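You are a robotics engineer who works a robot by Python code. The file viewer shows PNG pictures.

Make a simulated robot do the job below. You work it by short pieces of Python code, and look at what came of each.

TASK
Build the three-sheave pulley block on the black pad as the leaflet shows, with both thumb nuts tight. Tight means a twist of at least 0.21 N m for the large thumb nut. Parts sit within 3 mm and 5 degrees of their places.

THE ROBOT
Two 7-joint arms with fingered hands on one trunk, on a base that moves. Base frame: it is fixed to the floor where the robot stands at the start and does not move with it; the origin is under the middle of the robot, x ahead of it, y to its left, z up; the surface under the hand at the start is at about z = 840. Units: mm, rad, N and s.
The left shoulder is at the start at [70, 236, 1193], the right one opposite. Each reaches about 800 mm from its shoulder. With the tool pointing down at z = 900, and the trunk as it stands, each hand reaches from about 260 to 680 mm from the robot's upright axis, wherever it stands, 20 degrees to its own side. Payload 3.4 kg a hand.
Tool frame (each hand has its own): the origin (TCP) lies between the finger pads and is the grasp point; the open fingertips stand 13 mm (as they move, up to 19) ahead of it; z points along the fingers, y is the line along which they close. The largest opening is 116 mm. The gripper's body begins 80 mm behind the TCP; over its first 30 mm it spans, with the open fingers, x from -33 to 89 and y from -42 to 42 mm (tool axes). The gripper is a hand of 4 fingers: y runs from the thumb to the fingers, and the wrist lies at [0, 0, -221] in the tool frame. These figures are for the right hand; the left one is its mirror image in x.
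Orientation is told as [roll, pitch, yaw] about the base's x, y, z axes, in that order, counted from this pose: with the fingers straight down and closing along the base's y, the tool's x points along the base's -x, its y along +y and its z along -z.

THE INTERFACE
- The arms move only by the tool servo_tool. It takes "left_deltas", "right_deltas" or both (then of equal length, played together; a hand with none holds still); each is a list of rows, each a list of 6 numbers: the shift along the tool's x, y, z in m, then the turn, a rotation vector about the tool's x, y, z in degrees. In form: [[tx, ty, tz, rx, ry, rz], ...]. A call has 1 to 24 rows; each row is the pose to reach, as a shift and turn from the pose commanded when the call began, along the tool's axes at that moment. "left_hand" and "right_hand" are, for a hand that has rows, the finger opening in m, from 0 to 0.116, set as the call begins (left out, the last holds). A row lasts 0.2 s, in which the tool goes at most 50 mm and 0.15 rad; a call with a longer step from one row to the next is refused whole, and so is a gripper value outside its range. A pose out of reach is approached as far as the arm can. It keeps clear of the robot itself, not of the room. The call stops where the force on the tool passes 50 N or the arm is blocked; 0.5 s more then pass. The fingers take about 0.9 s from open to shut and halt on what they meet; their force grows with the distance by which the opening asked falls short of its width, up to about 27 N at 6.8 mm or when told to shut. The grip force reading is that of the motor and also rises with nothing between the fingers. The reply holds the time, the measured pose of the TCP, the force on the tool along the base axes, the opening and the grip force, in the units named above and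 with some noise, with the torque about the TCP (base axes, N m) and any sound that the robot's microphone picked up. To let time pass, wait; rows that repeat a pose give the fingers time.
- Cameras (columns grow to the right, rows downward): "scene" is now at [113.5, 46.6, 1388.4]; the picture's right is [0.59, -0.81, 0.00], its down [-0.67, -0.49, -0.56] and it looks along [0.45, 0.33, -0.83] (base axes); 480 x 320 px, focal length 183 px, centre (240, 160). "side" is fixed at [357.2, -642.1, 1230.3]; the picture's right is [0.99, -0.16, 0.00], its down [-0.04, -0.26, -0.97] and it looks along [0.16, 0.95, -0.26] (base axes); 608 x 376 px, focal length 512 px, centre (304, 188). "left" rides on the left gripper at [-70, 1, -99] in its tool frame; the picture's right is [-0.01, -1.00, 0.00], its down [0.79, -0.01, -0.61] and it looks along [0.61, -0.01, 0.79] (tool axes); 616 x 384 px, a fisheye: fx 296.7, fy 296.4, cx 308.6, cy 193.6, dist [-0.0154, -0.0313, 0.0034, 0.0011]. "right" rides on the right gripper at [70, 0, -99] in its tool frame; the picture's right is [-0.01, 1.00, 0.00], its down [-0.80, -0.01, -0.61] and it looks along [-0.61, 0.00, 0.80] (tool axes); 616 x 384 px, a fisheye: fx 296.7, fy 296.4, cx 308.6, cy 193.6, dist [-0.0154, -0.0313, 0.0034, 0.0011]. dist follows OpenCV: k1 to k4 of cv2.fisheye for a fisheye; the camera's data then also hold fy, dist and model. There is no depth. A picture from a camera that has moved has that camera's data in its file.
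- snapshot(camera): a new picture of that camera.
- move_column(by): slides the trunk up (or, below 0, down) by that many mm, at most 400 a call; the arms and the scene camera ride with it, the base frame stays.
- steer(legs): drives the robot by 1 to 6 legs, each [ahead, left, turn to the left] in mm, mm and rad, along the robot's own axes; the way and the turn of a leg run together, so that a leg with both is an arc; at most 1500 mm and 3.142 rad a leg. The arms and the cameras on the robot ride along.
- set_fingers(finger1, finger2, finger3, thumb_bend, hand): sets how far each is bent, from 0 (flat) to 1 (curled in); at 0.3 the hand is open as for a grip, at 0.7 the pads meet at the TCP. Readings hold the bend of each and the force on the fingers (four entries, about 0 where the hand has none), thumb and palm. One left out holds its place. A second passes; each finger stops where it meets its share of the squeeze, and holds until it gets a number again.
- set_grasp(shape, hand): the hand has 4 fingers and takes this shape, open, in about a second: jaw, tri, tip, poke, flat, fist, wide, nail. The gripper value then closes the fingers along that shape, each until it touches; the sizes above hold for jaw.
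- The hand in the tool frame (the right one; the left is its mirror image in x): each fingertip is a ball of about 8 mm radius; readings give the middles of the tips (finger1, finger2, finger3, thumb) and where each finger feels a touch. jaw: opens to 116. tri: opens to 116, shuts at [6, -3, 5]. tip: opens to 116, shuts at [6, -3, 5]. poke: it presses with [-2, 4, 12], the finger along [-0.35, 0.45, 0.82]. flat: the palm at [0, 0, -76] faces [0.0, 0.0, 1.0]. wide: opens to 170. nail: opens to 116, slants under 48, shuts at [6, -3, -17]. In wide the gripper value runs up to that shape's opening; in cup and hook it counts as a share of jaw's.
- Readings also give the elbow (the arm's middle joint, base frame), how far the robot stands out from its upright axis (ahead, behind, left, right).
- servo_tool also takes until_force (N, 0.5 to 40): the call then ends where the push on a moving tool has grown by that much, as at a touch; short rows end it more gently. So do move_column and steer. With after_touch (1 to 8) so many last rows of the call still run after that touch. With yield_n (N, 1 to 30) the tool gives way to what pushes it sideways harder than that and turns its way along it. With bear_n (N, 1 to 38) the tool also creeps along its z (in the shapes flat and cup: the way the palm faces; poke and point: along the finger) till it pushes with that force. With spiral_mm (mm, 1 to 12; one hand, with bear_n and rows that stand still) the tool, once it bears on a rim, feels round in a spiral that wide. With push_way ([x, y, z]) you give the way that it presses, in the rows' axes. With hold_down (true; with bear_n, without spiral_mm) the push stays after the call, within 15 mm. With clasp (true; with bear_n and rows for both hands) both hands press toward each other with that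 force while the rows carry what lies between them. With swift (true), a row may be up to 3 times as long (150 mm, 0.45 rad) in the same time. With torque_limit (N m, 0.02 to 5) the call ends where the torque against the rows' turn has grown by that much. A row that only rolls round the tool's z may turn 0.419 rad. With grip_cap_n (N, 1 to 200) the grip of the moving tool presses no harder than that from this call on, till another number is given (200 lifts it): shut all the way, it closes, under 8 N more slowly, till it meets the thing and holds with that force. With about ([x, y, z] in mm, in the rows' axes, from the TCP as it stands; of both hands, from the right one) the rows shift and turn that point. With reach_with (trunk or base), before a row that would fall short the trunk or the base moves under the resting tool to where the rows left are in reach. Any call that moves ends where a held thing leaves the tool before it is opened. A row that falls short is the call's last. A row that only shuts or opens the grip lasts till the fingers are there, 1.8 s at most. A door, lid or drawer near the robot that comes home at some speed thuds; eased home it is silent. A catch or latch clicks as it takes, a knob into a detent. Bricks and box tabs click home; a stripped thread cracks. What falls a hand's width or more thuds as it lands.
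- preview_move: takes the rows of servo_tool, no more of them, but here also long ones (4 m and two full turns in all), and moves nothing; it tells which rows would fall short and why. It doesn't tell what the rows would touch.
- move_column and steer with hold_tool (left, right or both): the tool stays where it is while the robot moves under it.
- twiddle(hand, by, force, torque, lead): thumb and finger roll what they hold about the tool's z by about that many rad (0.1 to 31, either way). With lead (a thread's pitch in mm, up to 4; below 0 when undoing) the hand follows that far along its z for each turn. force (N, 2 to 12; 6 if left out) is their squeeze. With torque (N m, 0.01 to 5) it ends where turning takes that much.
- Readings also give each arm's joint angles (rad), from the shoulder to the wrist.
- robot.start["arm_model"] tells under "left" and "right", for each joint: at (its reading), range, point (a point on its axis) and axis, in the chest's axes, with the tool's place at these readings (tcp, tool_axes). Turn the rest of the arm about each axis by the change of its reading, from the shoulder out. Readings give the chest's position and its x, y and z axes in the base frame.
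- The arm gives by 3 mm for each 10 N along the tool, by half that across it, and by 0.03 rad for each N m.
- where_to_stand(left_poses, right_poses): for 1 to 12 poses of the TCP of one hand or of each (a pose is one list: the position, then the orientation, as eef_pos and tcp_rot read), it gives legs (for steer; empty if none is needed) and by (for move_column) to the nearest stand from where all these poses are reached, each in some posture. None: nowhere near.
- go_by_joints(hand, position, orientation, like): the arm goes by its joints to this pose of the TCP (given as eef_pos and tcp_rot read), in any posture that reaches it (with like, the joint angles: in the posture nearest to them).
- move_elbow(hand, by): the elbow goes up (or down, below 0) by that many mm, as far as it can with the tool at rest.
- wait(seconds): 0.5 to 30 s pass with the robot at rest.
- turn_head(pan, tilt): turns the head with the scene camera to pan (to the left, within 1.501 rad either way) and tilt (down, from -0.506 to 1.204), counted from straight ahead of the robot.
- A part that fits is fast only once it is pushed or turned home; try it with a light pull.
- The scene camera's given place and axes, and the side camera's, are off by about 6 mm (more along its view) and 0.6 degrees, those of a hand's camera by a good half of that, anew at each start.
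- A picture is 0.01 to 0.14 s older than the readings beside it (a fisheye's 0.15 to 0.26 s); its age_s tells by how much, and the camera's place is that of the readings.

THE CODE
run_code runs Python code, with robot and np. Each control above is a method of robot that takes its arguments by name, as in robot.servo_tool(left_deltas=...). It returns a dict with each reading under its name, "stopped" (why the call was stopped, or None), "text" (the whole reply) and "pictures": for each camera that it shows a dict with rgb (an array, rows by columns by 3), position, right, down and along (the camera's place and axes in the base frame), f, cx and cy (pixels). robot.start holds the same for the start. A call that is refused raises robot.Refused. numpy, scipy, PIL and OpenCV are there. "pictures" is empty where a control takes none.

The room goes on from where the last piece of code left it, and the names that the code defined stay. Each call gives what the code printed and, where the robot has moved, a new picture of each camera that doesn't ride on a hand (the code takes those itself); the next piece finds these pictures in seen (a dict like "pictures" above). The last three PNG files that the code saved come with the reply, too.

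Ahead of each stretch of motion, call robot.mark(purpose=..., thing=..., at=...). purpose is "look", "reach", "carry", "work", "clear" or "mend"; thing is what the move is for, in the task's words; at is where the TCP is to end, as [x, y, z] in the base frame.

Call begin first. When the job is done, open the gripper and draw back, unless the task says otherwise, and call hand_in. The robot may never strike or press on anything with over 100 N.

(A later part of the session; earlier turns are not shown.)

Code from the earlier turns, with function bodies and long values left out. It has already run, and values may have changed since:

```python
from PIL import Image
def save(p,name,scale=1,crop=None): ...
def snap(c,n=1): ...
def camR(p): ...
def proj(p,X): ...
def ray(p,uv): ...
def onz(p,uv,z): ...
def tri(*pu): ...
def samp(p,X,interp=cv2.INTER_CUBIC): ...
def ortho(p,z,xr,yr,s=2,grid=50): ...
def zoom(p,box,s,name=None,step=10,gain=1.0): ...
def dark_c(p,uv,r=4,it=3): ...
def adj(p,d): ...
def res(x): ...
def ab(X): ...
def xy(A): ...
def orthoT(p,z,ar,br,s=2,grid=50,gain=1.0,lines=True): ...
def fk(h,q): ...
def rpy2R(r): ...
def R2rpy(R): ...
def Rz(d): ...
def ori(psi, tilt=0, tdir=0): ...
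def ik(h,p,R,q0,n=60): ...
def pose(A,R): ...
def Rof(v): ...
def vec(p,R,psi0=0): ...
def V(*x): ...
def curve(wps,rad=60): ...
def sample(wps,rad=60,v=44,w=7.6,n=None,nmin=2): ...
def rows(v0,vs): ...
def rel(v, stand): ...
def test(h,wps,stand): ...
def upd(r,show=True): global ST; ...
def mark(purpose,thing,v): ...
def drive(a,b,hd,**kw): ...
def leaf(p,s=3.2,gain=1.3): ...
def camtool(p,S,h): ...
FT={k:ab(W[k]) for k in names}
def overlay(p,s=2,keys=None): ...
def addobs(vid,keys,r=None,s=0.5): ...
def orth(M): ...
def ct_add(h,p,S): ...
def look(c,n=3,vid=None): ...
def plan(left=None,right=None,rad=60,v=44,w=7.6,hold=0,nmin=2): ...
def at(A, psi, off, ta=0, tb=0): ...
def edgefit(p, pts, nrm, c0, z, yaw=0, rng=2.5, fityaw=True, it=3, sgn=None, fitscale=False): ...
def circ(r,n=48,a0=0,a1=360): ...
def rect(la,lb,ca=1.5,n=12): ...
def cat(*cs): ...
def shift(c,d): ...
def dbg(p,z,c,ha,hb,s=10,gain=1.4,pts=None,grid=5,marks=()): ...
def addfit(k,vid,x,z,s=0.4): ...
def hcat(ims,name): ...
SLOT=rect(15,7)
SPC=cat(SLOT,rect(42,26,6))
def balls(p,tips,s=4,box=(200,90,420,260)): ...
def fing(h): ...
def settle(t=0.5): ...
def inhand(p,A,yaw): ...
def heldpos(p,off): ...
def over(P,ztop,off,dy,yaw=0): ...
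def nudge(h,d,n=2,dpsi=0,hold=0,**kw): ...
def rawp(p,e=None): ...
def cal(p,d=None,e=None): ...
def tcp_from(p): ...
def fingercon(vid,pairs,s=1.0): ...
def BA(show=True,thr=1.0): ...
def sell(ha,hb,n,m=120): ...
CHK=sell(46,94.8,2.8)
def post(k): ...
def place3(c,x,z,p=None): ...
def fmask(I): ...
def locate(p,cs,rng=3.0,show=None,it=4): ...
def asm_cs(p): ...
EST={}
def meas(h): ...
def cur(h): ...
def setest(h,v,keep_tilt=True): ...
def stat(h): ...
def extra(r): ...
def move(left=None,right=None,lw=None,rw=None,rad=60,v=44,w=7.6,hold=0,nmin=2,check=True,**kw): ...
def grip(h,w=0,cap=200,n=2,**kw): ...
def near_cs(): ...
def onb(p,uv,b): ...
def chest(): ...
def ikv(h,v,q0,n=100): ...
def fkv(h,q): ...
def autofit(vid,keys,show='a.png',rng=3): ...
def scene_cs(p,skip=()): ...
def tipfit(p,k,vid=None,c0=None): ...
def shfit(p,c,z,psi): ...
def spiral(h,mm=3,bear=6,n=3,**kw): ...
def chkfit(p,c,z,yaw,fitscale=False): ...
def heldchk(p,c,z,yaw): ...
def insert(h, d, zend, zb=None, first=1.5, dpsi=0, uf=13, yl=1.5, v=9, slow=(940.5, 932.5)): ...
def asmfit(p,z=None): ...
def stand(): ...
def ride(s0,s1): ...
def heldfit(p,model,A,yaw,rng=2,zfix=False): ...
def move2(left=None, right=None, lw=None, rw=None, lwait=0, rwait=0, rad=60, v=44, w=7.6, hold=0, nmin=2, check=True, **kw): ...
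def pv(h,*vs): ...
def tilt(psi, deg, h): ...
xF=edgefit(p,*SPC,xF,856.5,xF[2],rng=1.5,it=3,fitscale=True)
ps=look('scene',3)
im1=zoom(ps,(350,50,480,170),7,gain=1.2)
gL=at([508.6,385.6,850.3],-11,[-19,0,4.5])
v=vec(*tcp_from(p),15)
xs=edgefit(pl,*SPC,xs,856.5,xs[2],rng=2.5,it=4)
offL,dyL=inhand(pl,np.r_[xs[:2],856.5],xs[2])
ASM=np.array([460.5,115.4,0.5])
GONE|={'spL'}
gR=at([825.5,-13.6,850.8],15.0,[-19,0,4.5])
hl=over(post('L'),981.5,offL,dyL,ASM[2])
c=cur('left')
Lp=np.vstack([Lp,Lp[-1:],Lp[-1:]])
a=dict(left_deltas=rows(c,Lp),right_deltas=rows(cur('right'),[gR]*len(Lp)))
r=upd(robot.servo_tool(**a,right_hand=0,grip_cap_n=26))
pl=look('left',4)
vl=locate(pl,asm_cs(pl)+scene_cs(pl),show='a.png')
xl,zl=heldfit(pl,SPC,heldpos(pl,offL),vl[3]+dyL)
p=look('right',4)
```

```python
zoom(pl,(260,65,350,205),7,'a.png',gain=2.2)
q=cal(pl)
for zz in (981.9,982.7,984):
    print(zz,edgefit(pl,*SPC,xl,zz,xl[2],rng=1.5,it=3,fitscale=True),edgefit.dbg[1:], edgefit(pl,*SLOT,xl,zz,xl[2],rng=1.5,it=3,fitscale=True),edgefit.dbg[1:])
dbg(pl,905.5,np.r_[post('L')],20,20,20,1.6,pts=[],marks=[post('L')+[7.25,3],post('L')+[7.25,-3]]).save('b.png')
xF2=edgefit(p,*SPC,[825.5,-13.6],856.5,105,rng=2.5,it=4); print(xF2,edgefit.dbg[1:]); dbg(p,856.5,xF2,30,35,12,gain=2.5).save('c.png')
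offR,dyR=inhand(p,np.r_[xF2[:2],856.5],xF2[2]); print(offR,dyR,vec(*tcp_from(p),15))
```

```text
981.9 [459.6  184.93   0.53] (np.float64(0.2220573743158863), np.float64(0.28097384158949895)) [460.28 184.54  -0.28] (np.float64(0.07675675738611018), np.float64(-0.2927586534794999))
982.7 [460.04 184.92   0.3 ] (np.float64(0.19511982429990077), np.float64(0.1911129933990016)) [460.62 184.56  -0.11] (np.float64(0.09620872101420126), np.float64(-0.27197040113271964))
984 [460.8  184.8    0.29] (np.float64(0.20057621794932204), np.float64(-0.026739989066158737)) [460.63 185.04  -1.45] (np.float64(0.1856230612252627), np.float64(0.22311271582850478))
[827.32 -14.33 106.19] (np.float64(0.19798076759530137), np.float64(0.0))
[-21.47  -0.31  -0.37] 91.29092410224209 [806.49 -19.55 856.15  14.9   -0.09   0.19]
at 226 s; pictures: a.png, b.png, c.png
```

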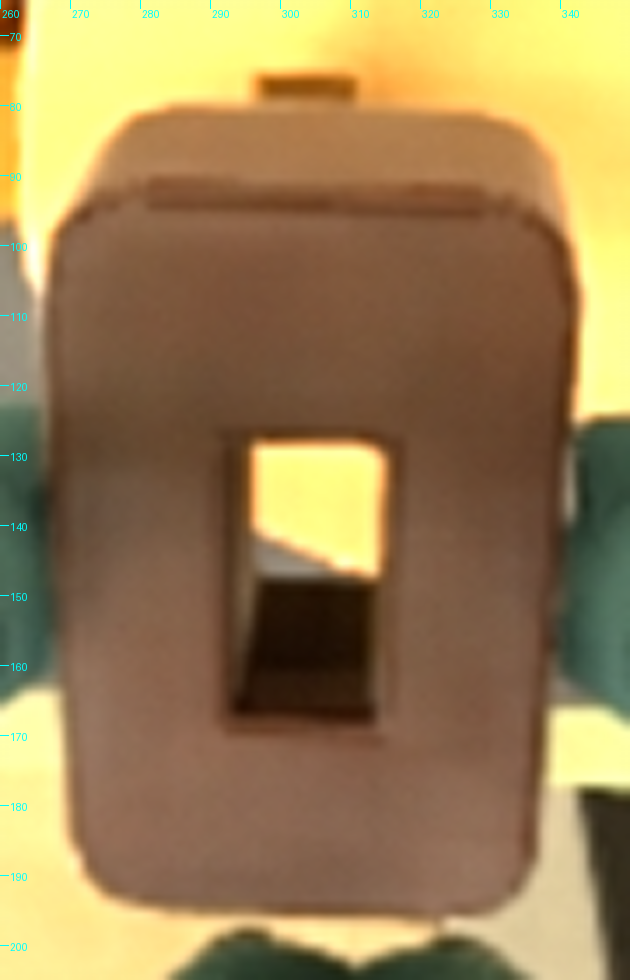

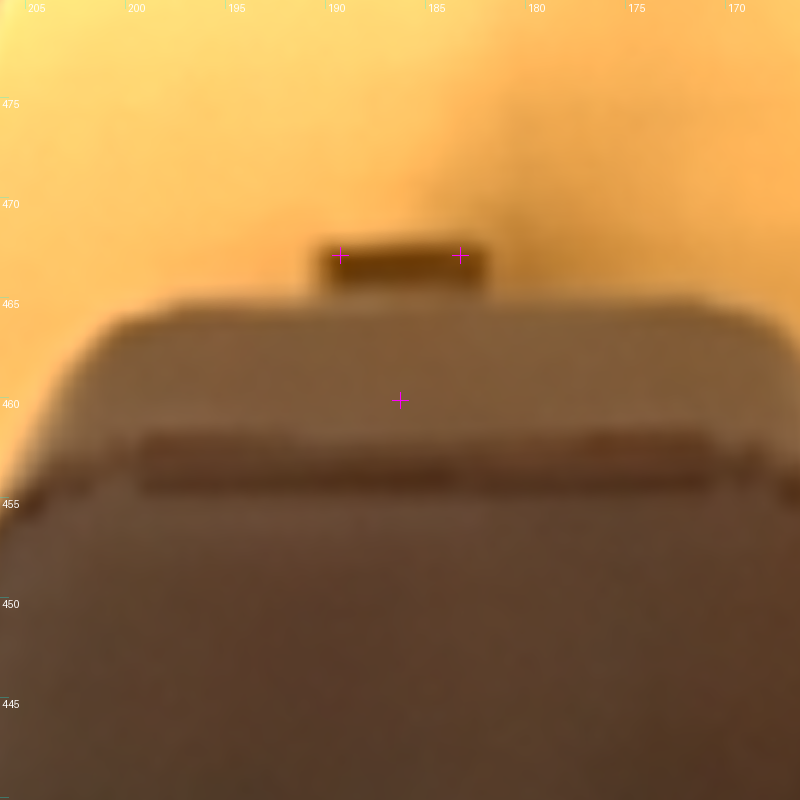

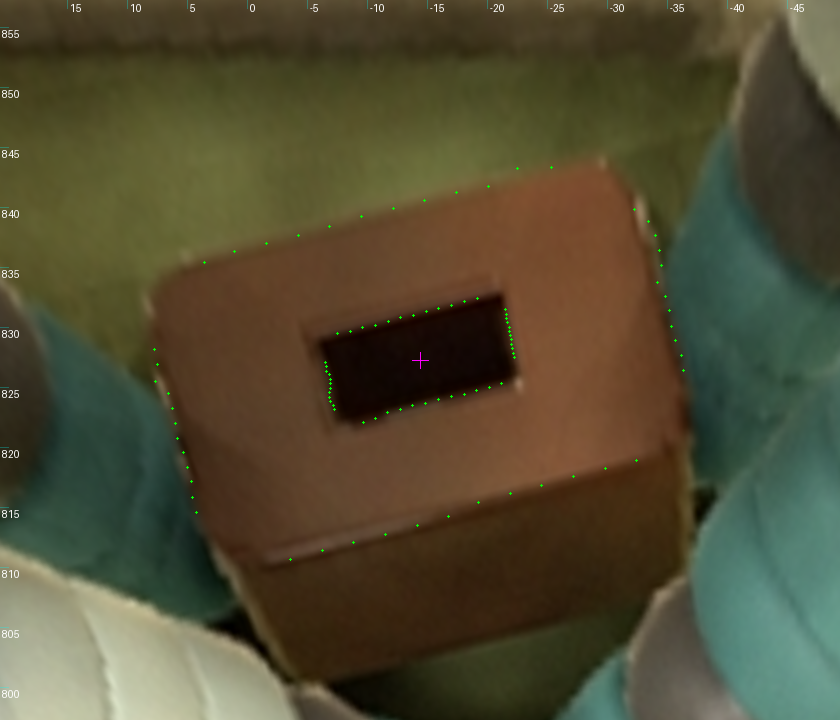

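```python
setest('left',vl)
mark('carry','spacer',V(440.2,184.4,920))
r=insert('left',np.array([-0.3,1.4]),919.5,zb=966,dpsi=0.3,uf=13)
pl=look('left',3); Image.fromarray(np.clip(pl['rgb']*1.3,0,255).astype(np.uint8)).resize((1232,768),Image.LANCZOS).save('a.png')
zoom(look('side',2),(170,170,300,290),7,'b.png',gain=1.3)
```

```text
left t 230.2 [441.3, 182.8, 949.9, 1.5, 0.9, -0.1] F [0.3 0.9 2.8] T [ 0.04 -0.04  0.01] w 15.4 g 25.8 stop stopped in row 16 (left hand): the force on the tool changed by as much as was asked; the commanded pose now lies on the row's line, as far along as the tool got
["stopped in row 16 (left hand): the force on the tool changed by as much as was asked; the commanded pose now lies on the row's line, as far along as the tool got"]
  tip tips [[-19.4, 19.1, 4.2], [19.5, 3.1, 3.9], [19.0, -6.7, 3.1], [-19.2, -17.0, 2.7]] bend [0.63, 0.72, 0.71, 0.62] ff [27.3, 0.0, 0.0, 0.1, 27.4, 0.0] [('left_touch', [[-19.1, 13.9, 3.9], None, None, [-19.0, -11.7, 3.2]])]
at 232 s; pictures: scene, side, a.png, b.png
```

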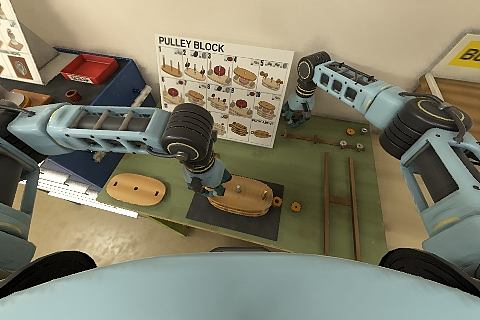

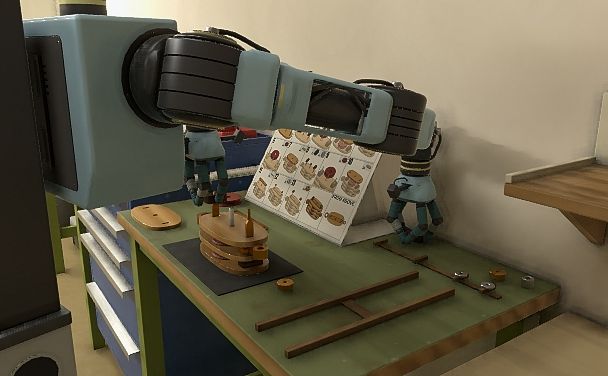

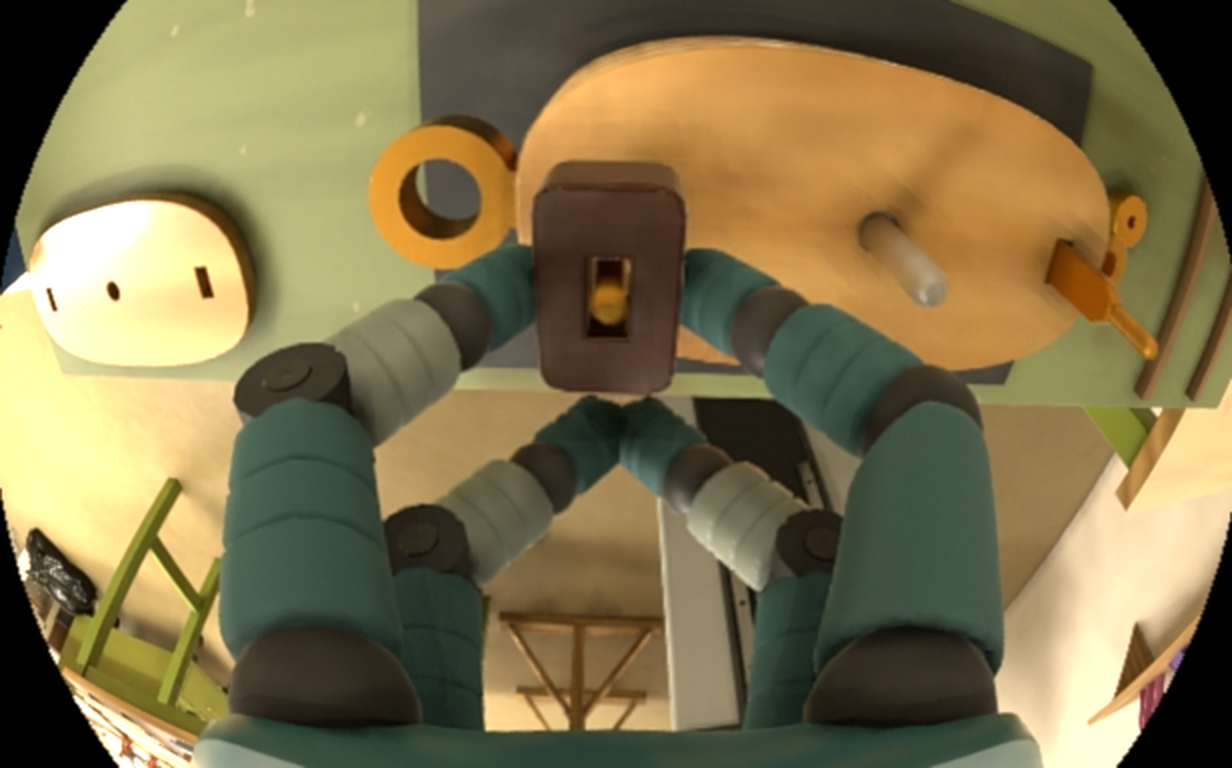

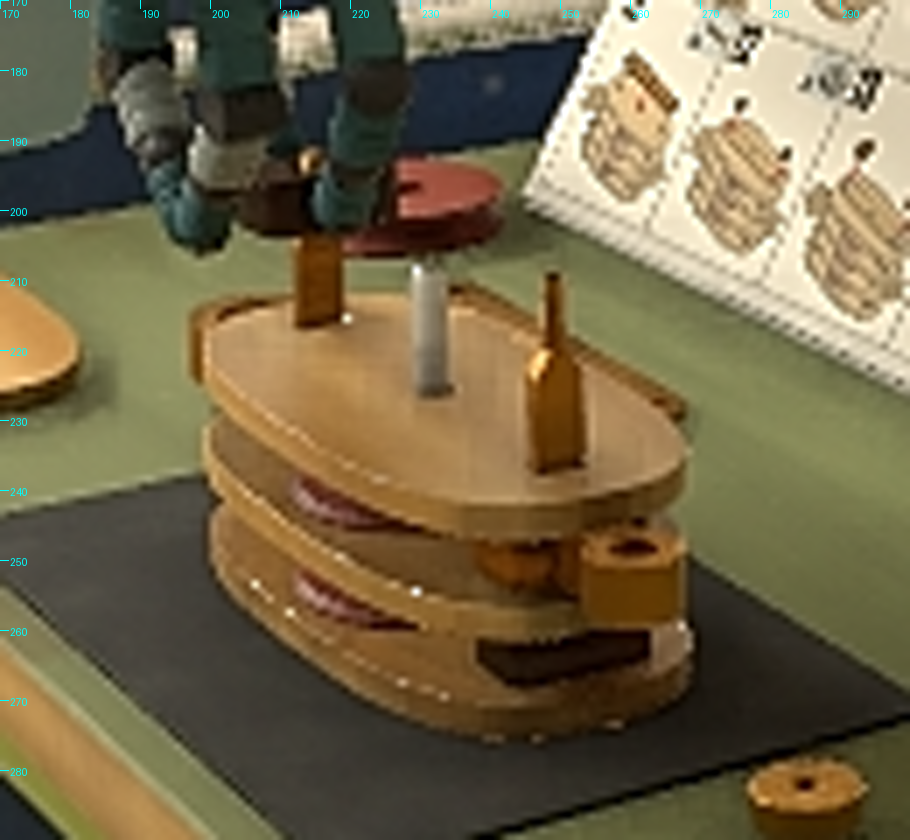

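```python
pl=look('left',5); vl=locate(pl,asm_cs(pl)+scene_cs(pl)); print(vl); y=asmfit(pl)
zt=vl[2]+2.5
xl=edgefit(pl,*SPC,heldpos(pl,offL),zt,0.5,rng=1.8,it=4,fitscale=True); print('spacer',xl,edgefit.dbg[1:],zt)
xl2=edgefit(pl,*SLOT,xl,zt,0.5,rng=1.2,it=4,fitscale=True); print('slot',xl2,edgefit.dbg[1:])
t,im=tipfit(pl,'L'); print('tip',t,post('L'))
a_=dbg(pl,957.4,t,12,10,25,2.2,grid=0,pts=[],marks=[post('L')]); b_=dbg(pl,zt,xl,12,10,25,2.2,grid=0,pts=[])
im=Image.new('RGB',(1000,600)); im.paste(a_,(0,0)); im.paste(b_,(500,0)); im.save('a.png')
zoom(pl,(280,115,330,180),14,'b.png',gain=2.5)
```

```text
locate: e [-0.89  1.14 -0.22 -0.03 -0.02  0.01] inliers 87 / 134
[440.52 184.35 948.59   1.54   0.74  -0.16]
  cheek [460.67 115.     0.37] 0.11
spacer [459.43 186.26   1.09] (np.float64(0.25494895385424), np.float64(-0.011944558729992224)) 951.0942285492454
slot [459.24 186.65   4.96] (np.float64(0.15627975181264078), np.float64(0.1718344327581025))
tip [459.6  186.31   0.  ] [459.88 186.3 ]
at 234 s; pictures: a.png, b.png
```

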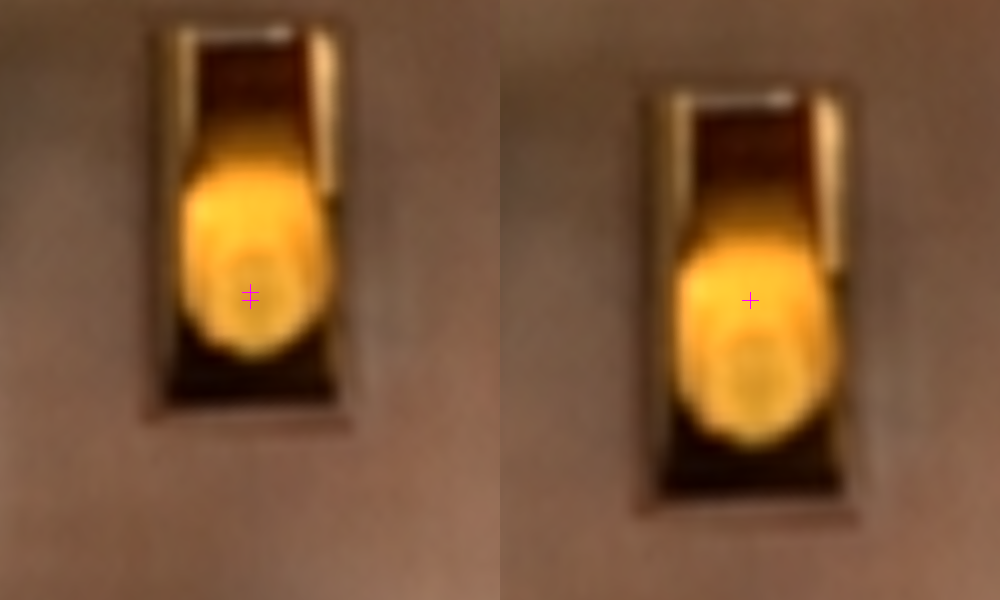

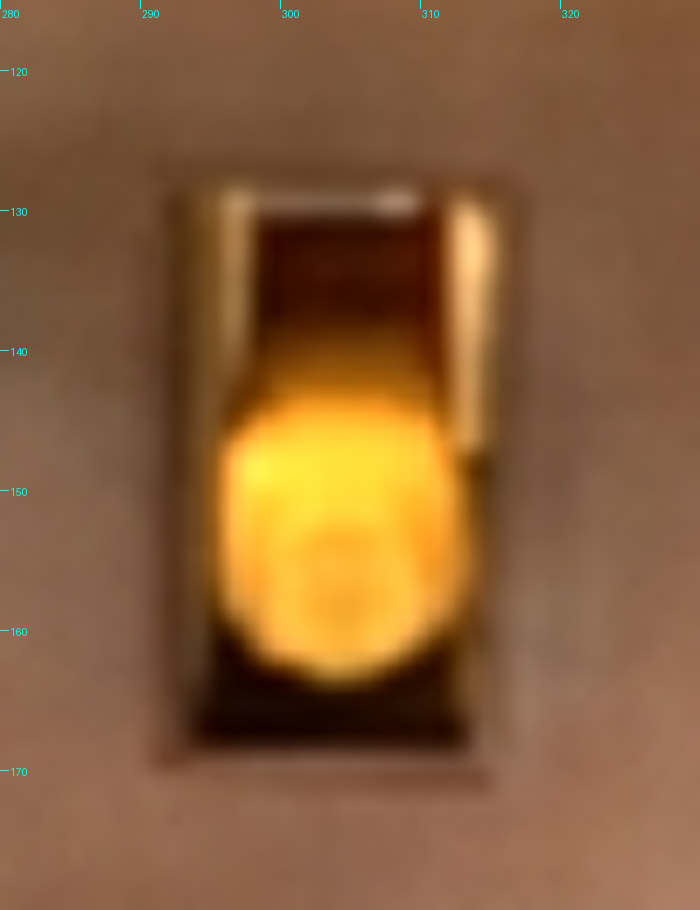

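```python
e=cur('left'); print(e); e[2]=948.5; EST['left']=e
r=insert('left',np.array([0.55,0.0]),919.5,zb=934.4,first=-1.0,uf=13,slow=(936,930.5))
pl=look('left',3); Image.fromarray(np.clip(pl['rgb']*1.3,0,255).astype(np.uint8)).resize((1232,768),Image.LANCZOS).save('a.png')
zoom(look('side',2),(170,170,300,290),7,'b.png',gain=1.3)
```

```text
[440.52 183.85 949.9    1.83   0.     0.  ]
left t 239.1 [442.9, 183.4, 920.3, 1.6, 0.7, -0.0] F [0.3 0.5 0.9] T [0.04 0.01 0.01] w 15.4 g 26.1 stop None
  tip tips [[-19.4, 19.1, 4.2], [19.5, 3.1, 3.9], [19.0, -6.7, 3.1], [-19.2, -17.0, 2.7]] bend [0.63, 0.72, 0.71, 0.62] ff [26.9, 0.0, 0.0, 0.0, 27.0, 0.0] [('left_touch', [[-19.3, 14.7, 3.6], None, None, [-18.6, -12.0, 3.3]])]
at 241 s; pictures: scene, side, a.png, b.png
```

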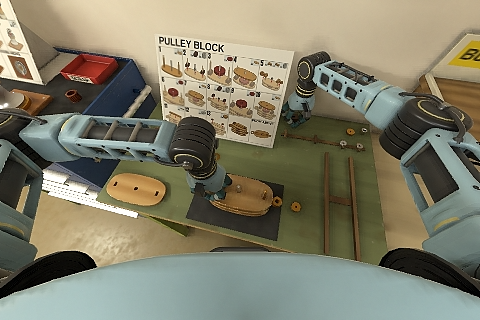

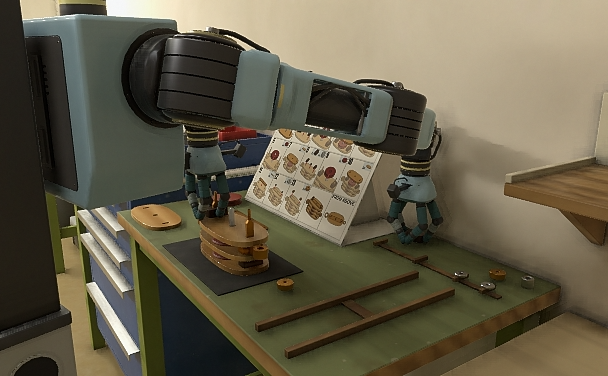

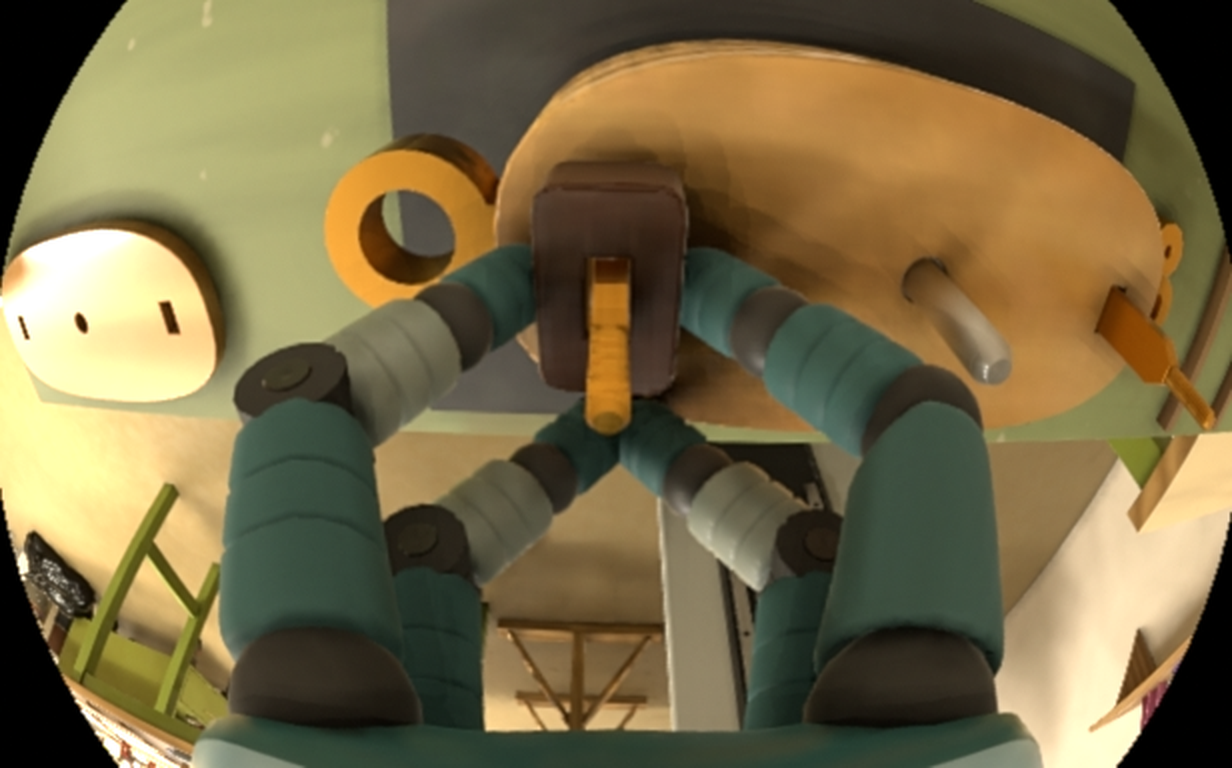

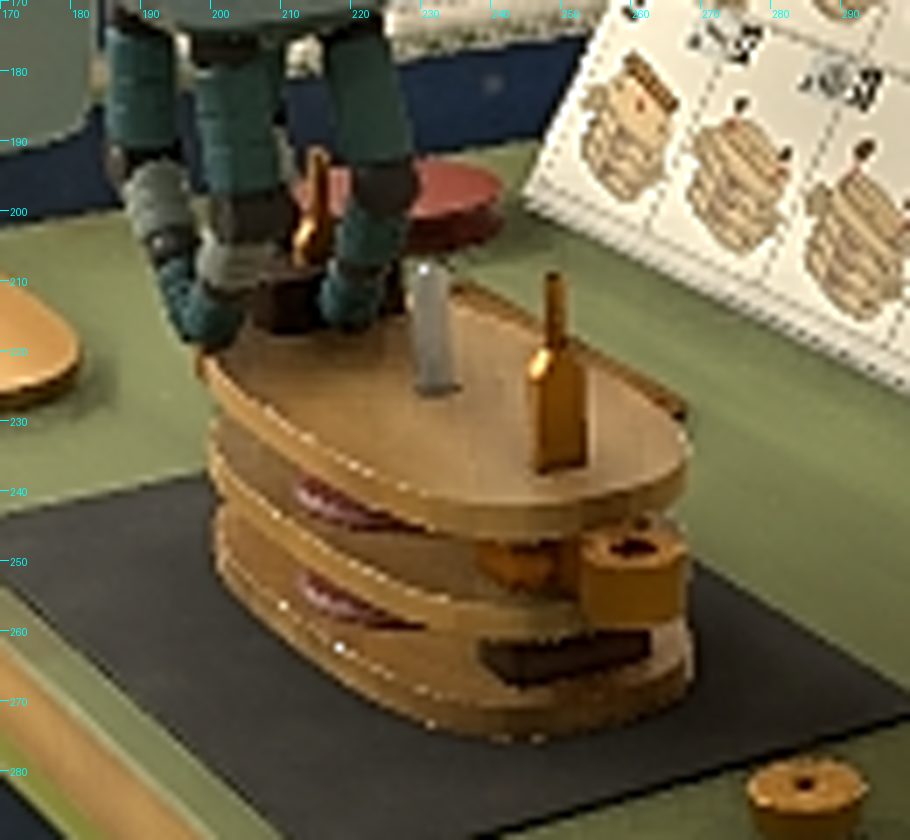

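```python
vl=locate(pl,scene_cs(pl)); y=asmfit(pl); print(vl,heldpos(pl,offL))
ASM=np.array([y[0],0.5*(y[1]+ASM[1]),y[2]]); print(ASM,post('L'),post('R'))
setest('left',(vl+meas('left'))/2,False); setest('right',V(806.5,-19.6,855.8,14.9,-0.1,0.1))
GONE|={'spF'}
hr=over(post('R'),981.5,offR,dyR,180+ASM[2]); print(hr)
gS=V(616.7,462.7,855.0,30); hl=gS+[-3,0,62,0,0,0]
c=cur('left'); d=cur('right')
mark('carry','spacer',hr)
r=move2(left=[V(c[0],c[1],1000,c[3]),V(560,400,985,25),hl],right=[V(d[0]-1,d[1]-4,895,15),V(720,-62,965,35),V(500,10,990,82),hr],lw=50,lwait=2,rad=45,hold=2)
fing('right')
p=look('right',4); v=locate(p,scene_cs(p),show='a.png'); print(v); y=asmfit(p)
xr,zr=heldfit(p,SPC,heldpos(p,offR),v[3]+dyR); print(xr,zr,heldpos(p,offR))
pl=look('left',3); vl=locate(pl,scene_cs(pl),show='b.png'); print(vl); print(shfit(pl,FT['shL2'],855.5,0))
```

```text
locate: e [-0.76 -0.08 -0.62 -0.    0.01  0.01] inliers 70 / 85
  cheek [461.86 113.83  -0.15] 0.21
[441.7  183.32 920.     1.53   0.73  -0.03] [461.08 184.79 921.93]
[461.86 114.61  -0.15] [462.05 185.51] [461.68  43.71]
[460.83  22.26 981.13  88.56   0.     0.  ]
left t 246.3 [616.8, 463.1, 918.5, 30.0, -0.0, -0.4] F [ 0.2  0.4 -0.4] T [0.02 0.02 0.  ] w 50.2 g 0.0 stop None
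right t 246.3 [460.4, 19.4, 983.5, 88.6, -0.2, -0.2] F [-0.7 -0.  -0.1] T [0.   0.   0.01] w 12.1 g 25.8 stop None
  tip tips [[19.5, 4.8, 5.2], [-18.3, 26.0, 4.0], [-19.4, -26.6, 5.0], [18.9, -3.1, 3.5]] bend [0.71, 0.58, 0.58, 0.73] ff [0.0, 23.5, 23.4, 0.0, 0.0, 0.0] [('right_touch', [None, [-19.2, 21.6, 4.5], [-19.5, -21.5, 5.7], None])]
  locate: e [ 0.63  0.69 -1.54  0.01 -0.    0.01] inliers 20 / 41
[460.89  19.03 981.76  88.65  -0.32  -0.07]
  cheek [462.09 111.73   0.26] 0.21
[461.57  40.06 178.03] 983.0703232977695 [461.71  40.49 982.09]
  locate: e [-1.65 -1.08  0.04  0.   -0.04  0.01] inliers 67 / 81
[616.31 462.26 918.34  29.93   0.19  -0.15]
  hole [616.93 462.63   0.  ] (np.float64(0.08920507374351458), np.float64(0.02903706443593052)) rim [617.28 462.9    0.  ] (np.float64(0.19615530714379467), np.float64(-0.15128639551117087))
[616.93 462.63   0.  ]
at 249 s; pictures: scene, side, a.png, b.png
```

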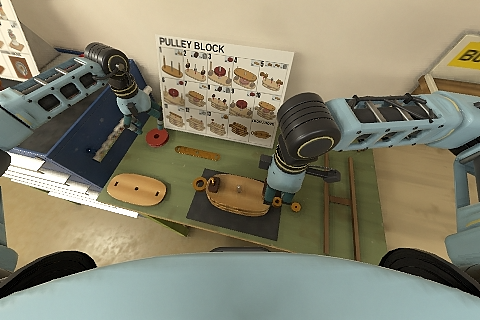

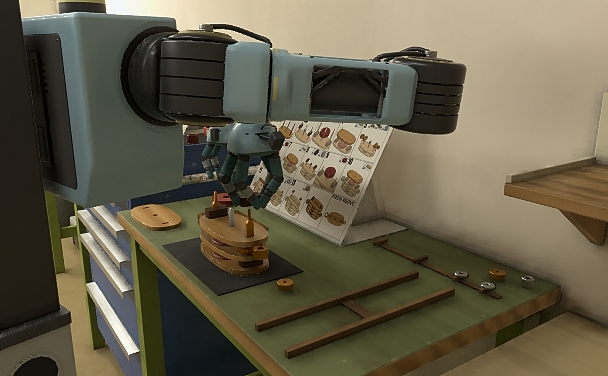

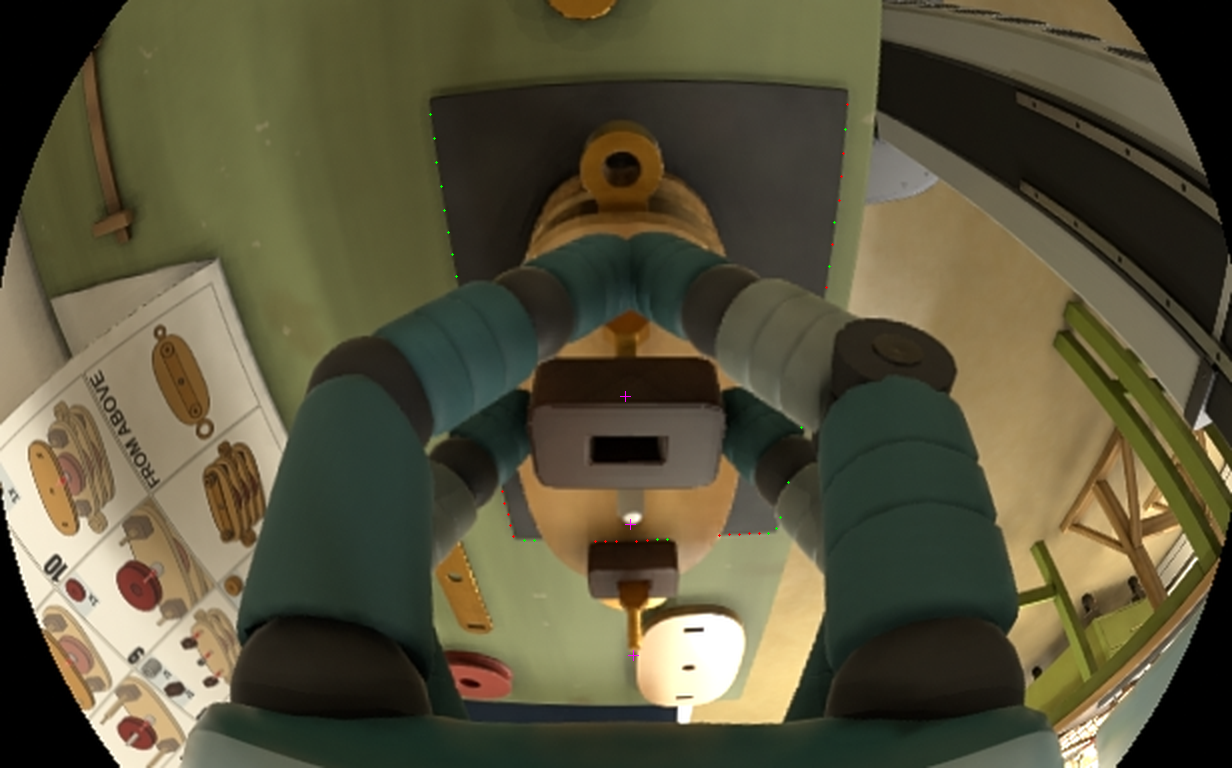

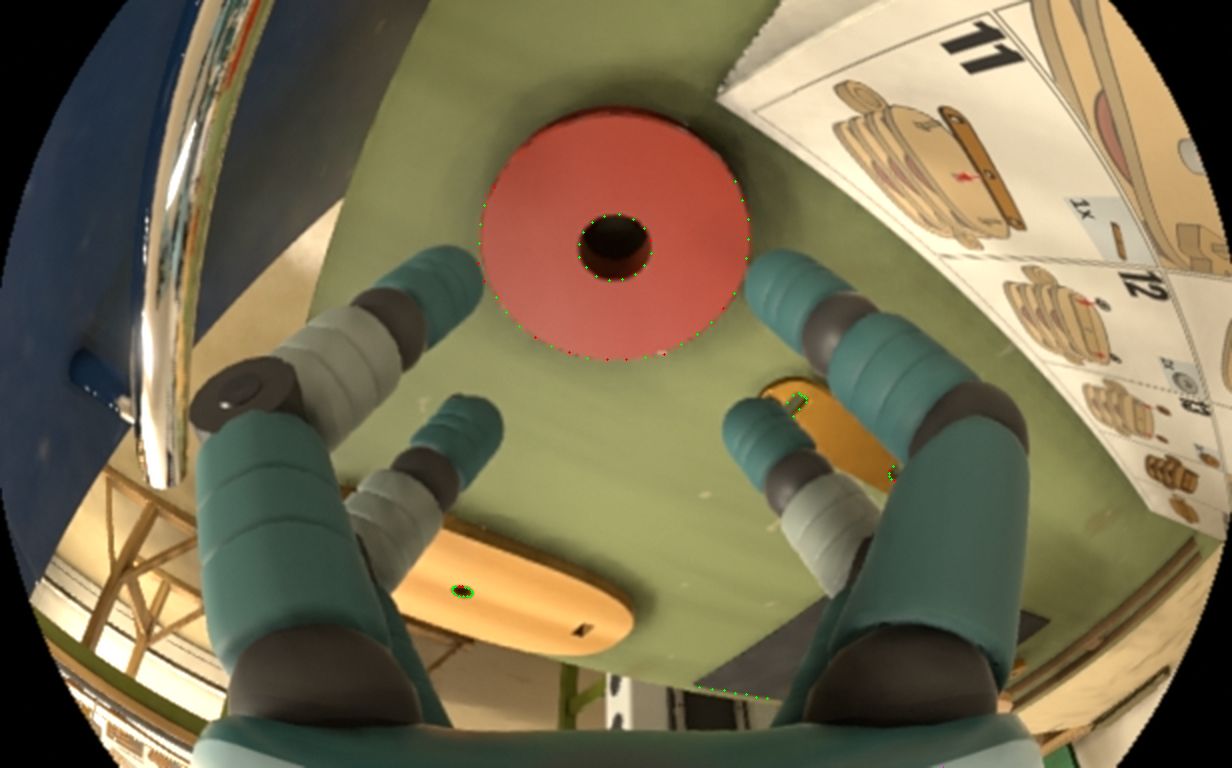

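```python
zoom(p,(280,235,350,335),9,'a.png',gain=1.5); zoom(p,(260,50,370,205),7,'b.png',gain=1.8)
p['e']=np.zeros(6); print(vec(*tcp_from(p),88))
p2=dict(p); 
k=np.ones(len(CHK[0]),bool)
y=edgefit(p,CHK[0],CHK[1],ASM,905.6,ASM[2],rng=3,it=4,fitscale=True); print(y,edgefit.dbg[1:])
dbg(p,905.6,y,55,125,4.5).save('c.png')
```

```text
[460.26  18.33 983.29  88.64  -0.32  -0.08]
[460.98 113.38  -0.28] (np.float64(0.48442941040695675), np.float64(0.11654600520327073))
at 249 s; pictures: a.png, b.png, c.png
```

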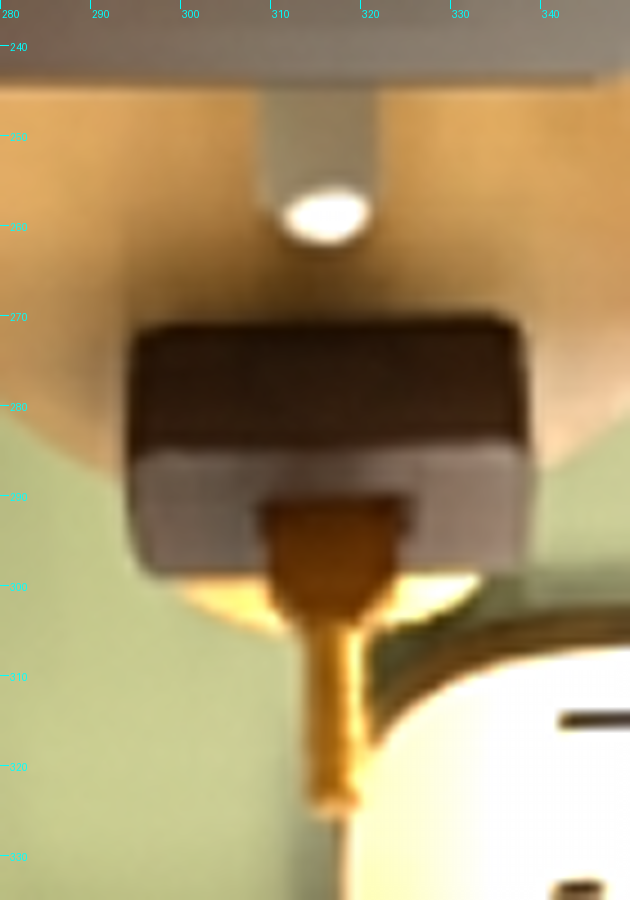

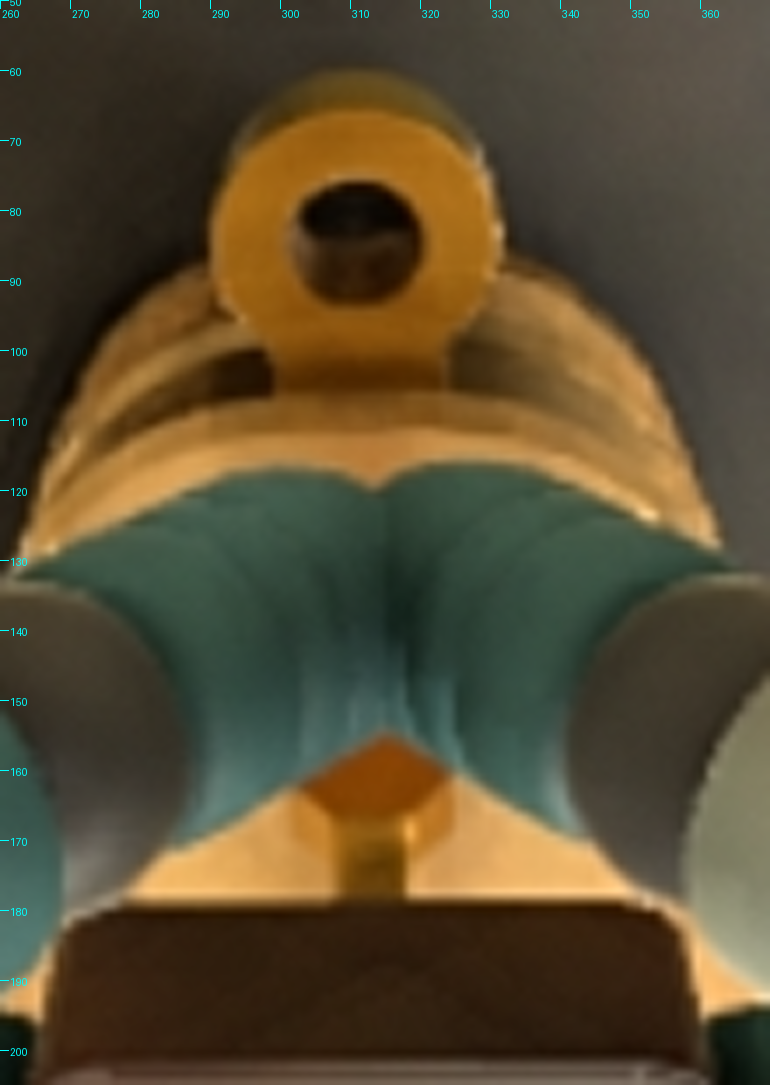

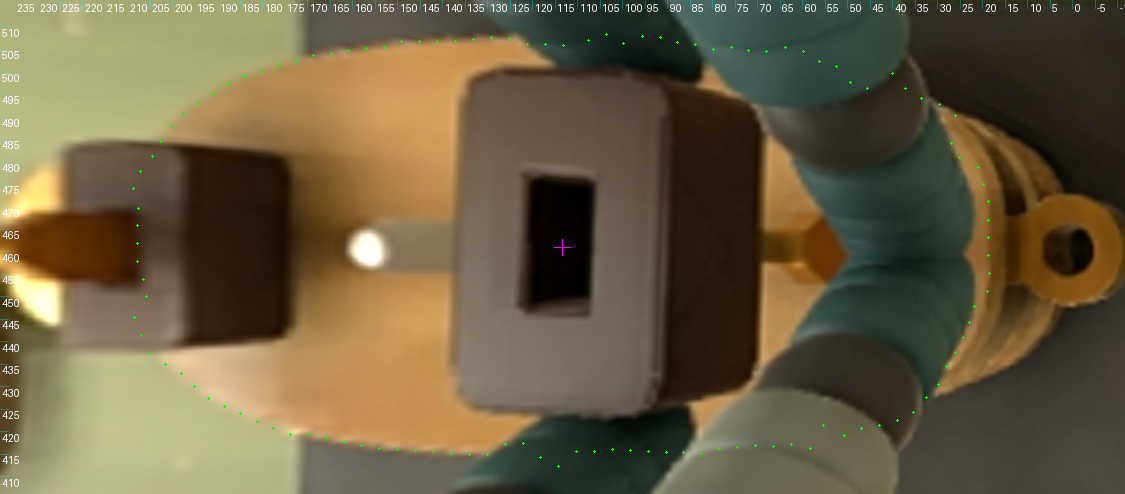

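```python
q=cal(p)
print('axle',ab(onz(q,np.array([315.4,258.2]),941.4)),'L',ab(onz(q,np.array([316.4,323.9]),957.4)),'stud',ab(onz(q,np.array([312.6,175]),943)))
print('cheek near end',ab(onz(q,np.array([312,111.0]),905.6)),ab(onz(q,np.array([312,105.6]),896)))
print('left spacer near face bottom',ab(onz(q,np.array([316,269.9]),905.7)),'top far edge',ab(onz(q,np.array([316,298.2]),922.4)))
xr,zr=heldfit(p,SPC,heldpos(p,offR),v[3]+dyR); print(xr,zr,heldpos(p,offR))
for zz in (zr-1,zr,zr+1): print(zz,edgefit(p,*SPC,xr,zz,xr[2],rng=1.5,it=3,fitscale=True),edgefit.dbg[1:],'near bottom edge',ab(onz(q,np.array([313,177.9]),zz-16.7)))
dbg(p,zr,xr,30,30,14,gain=1.8).save('a.png')
```

```text
axle [461.  113.  941.4] L [461.73 184.37 957.4 ] stud [460.94  41.11 943.  ]
cheek near end [460.29  18.15 905.6 ] [460.22  18.06 896.  ]
left spacer near face bottom [461.24 172.47 905.7 ] top far edge [461.9  196.44 922.4 ]
[460.93  39.4  178.03] 984.5536349615736 [461.08  39.78 983.63]
983.5536349615736 [461.02  40.41 178.08] (np.float64(0.16659557079042953), np.float64(0.35998297357357917)) near bottom edge [460.52  26.81 966.85]
984.5536349615736 [461.04  39.43 178.13] (np.float64(0.20205453190841893), np.float64(0.24803147211300497)) near bottom edge [460.5   26.13 967.85]
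985.5536349615736 [461.07  38.45 178.21] (np.float64(0.2791223060043352), np.float64(0.12893460262012288)) near bottom edge [460.49  25.45 968.85]
at 249 s; pictures: a.png
```

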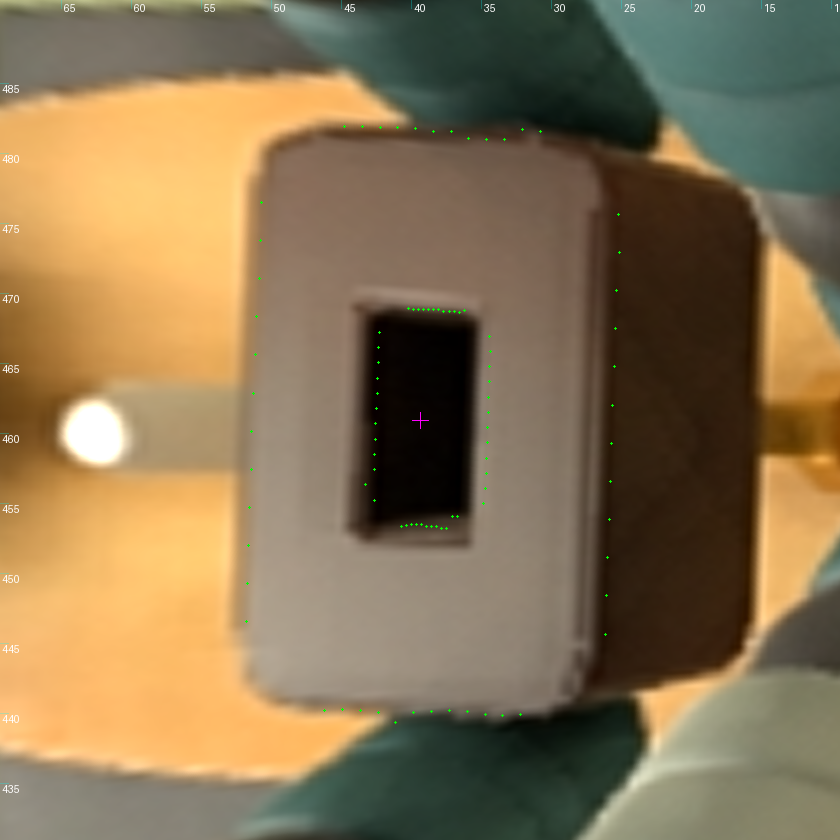

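```python
setest('right',V(460.3,18.6,983.2,88.64,-0.3,-0.1))
mark('carry','spacer',V(460.7,21,922))
r=insert('right',np.array([0.45,2.3]),921.3,zb=966.8,dpsi=1.5,uf=13)
p=look('right',3); Image.fromarray(np.clip(p['rgb']*1.3,0,255).astype(np.uint8)).resize((1232,768),Image.LANCZOS).save('a.png')
zoom(look('side',2),(170,170,300,290),7,'b.png',gain=1.3)
```

```text
right t 253.8 [460.7, 22.0, 921.8, 90.1, -0.3, -0.2] F [0.6 1.1 1.1] T [ 0.03 -0.01  0.  ] w 12.1 g 26.0 stop None
  tip tips [[19.5, 4.8, 5.2], [-18.3, 26.0, 4.0], [-19.4, -26.6, 5.0], [18.9, -3.1, 3.5]] bend [0.71, 0.58, 0.58, 0.73] ff [0.1, 23.6, 23.5, 0.0, 0.0, 0.0] [('right_touch', [None, [-19.3, 20.2, 3.8], [-18.9, -20.7, 5.0], None])]
at 255 s; pictures: scene, side, a.png, b.png
```

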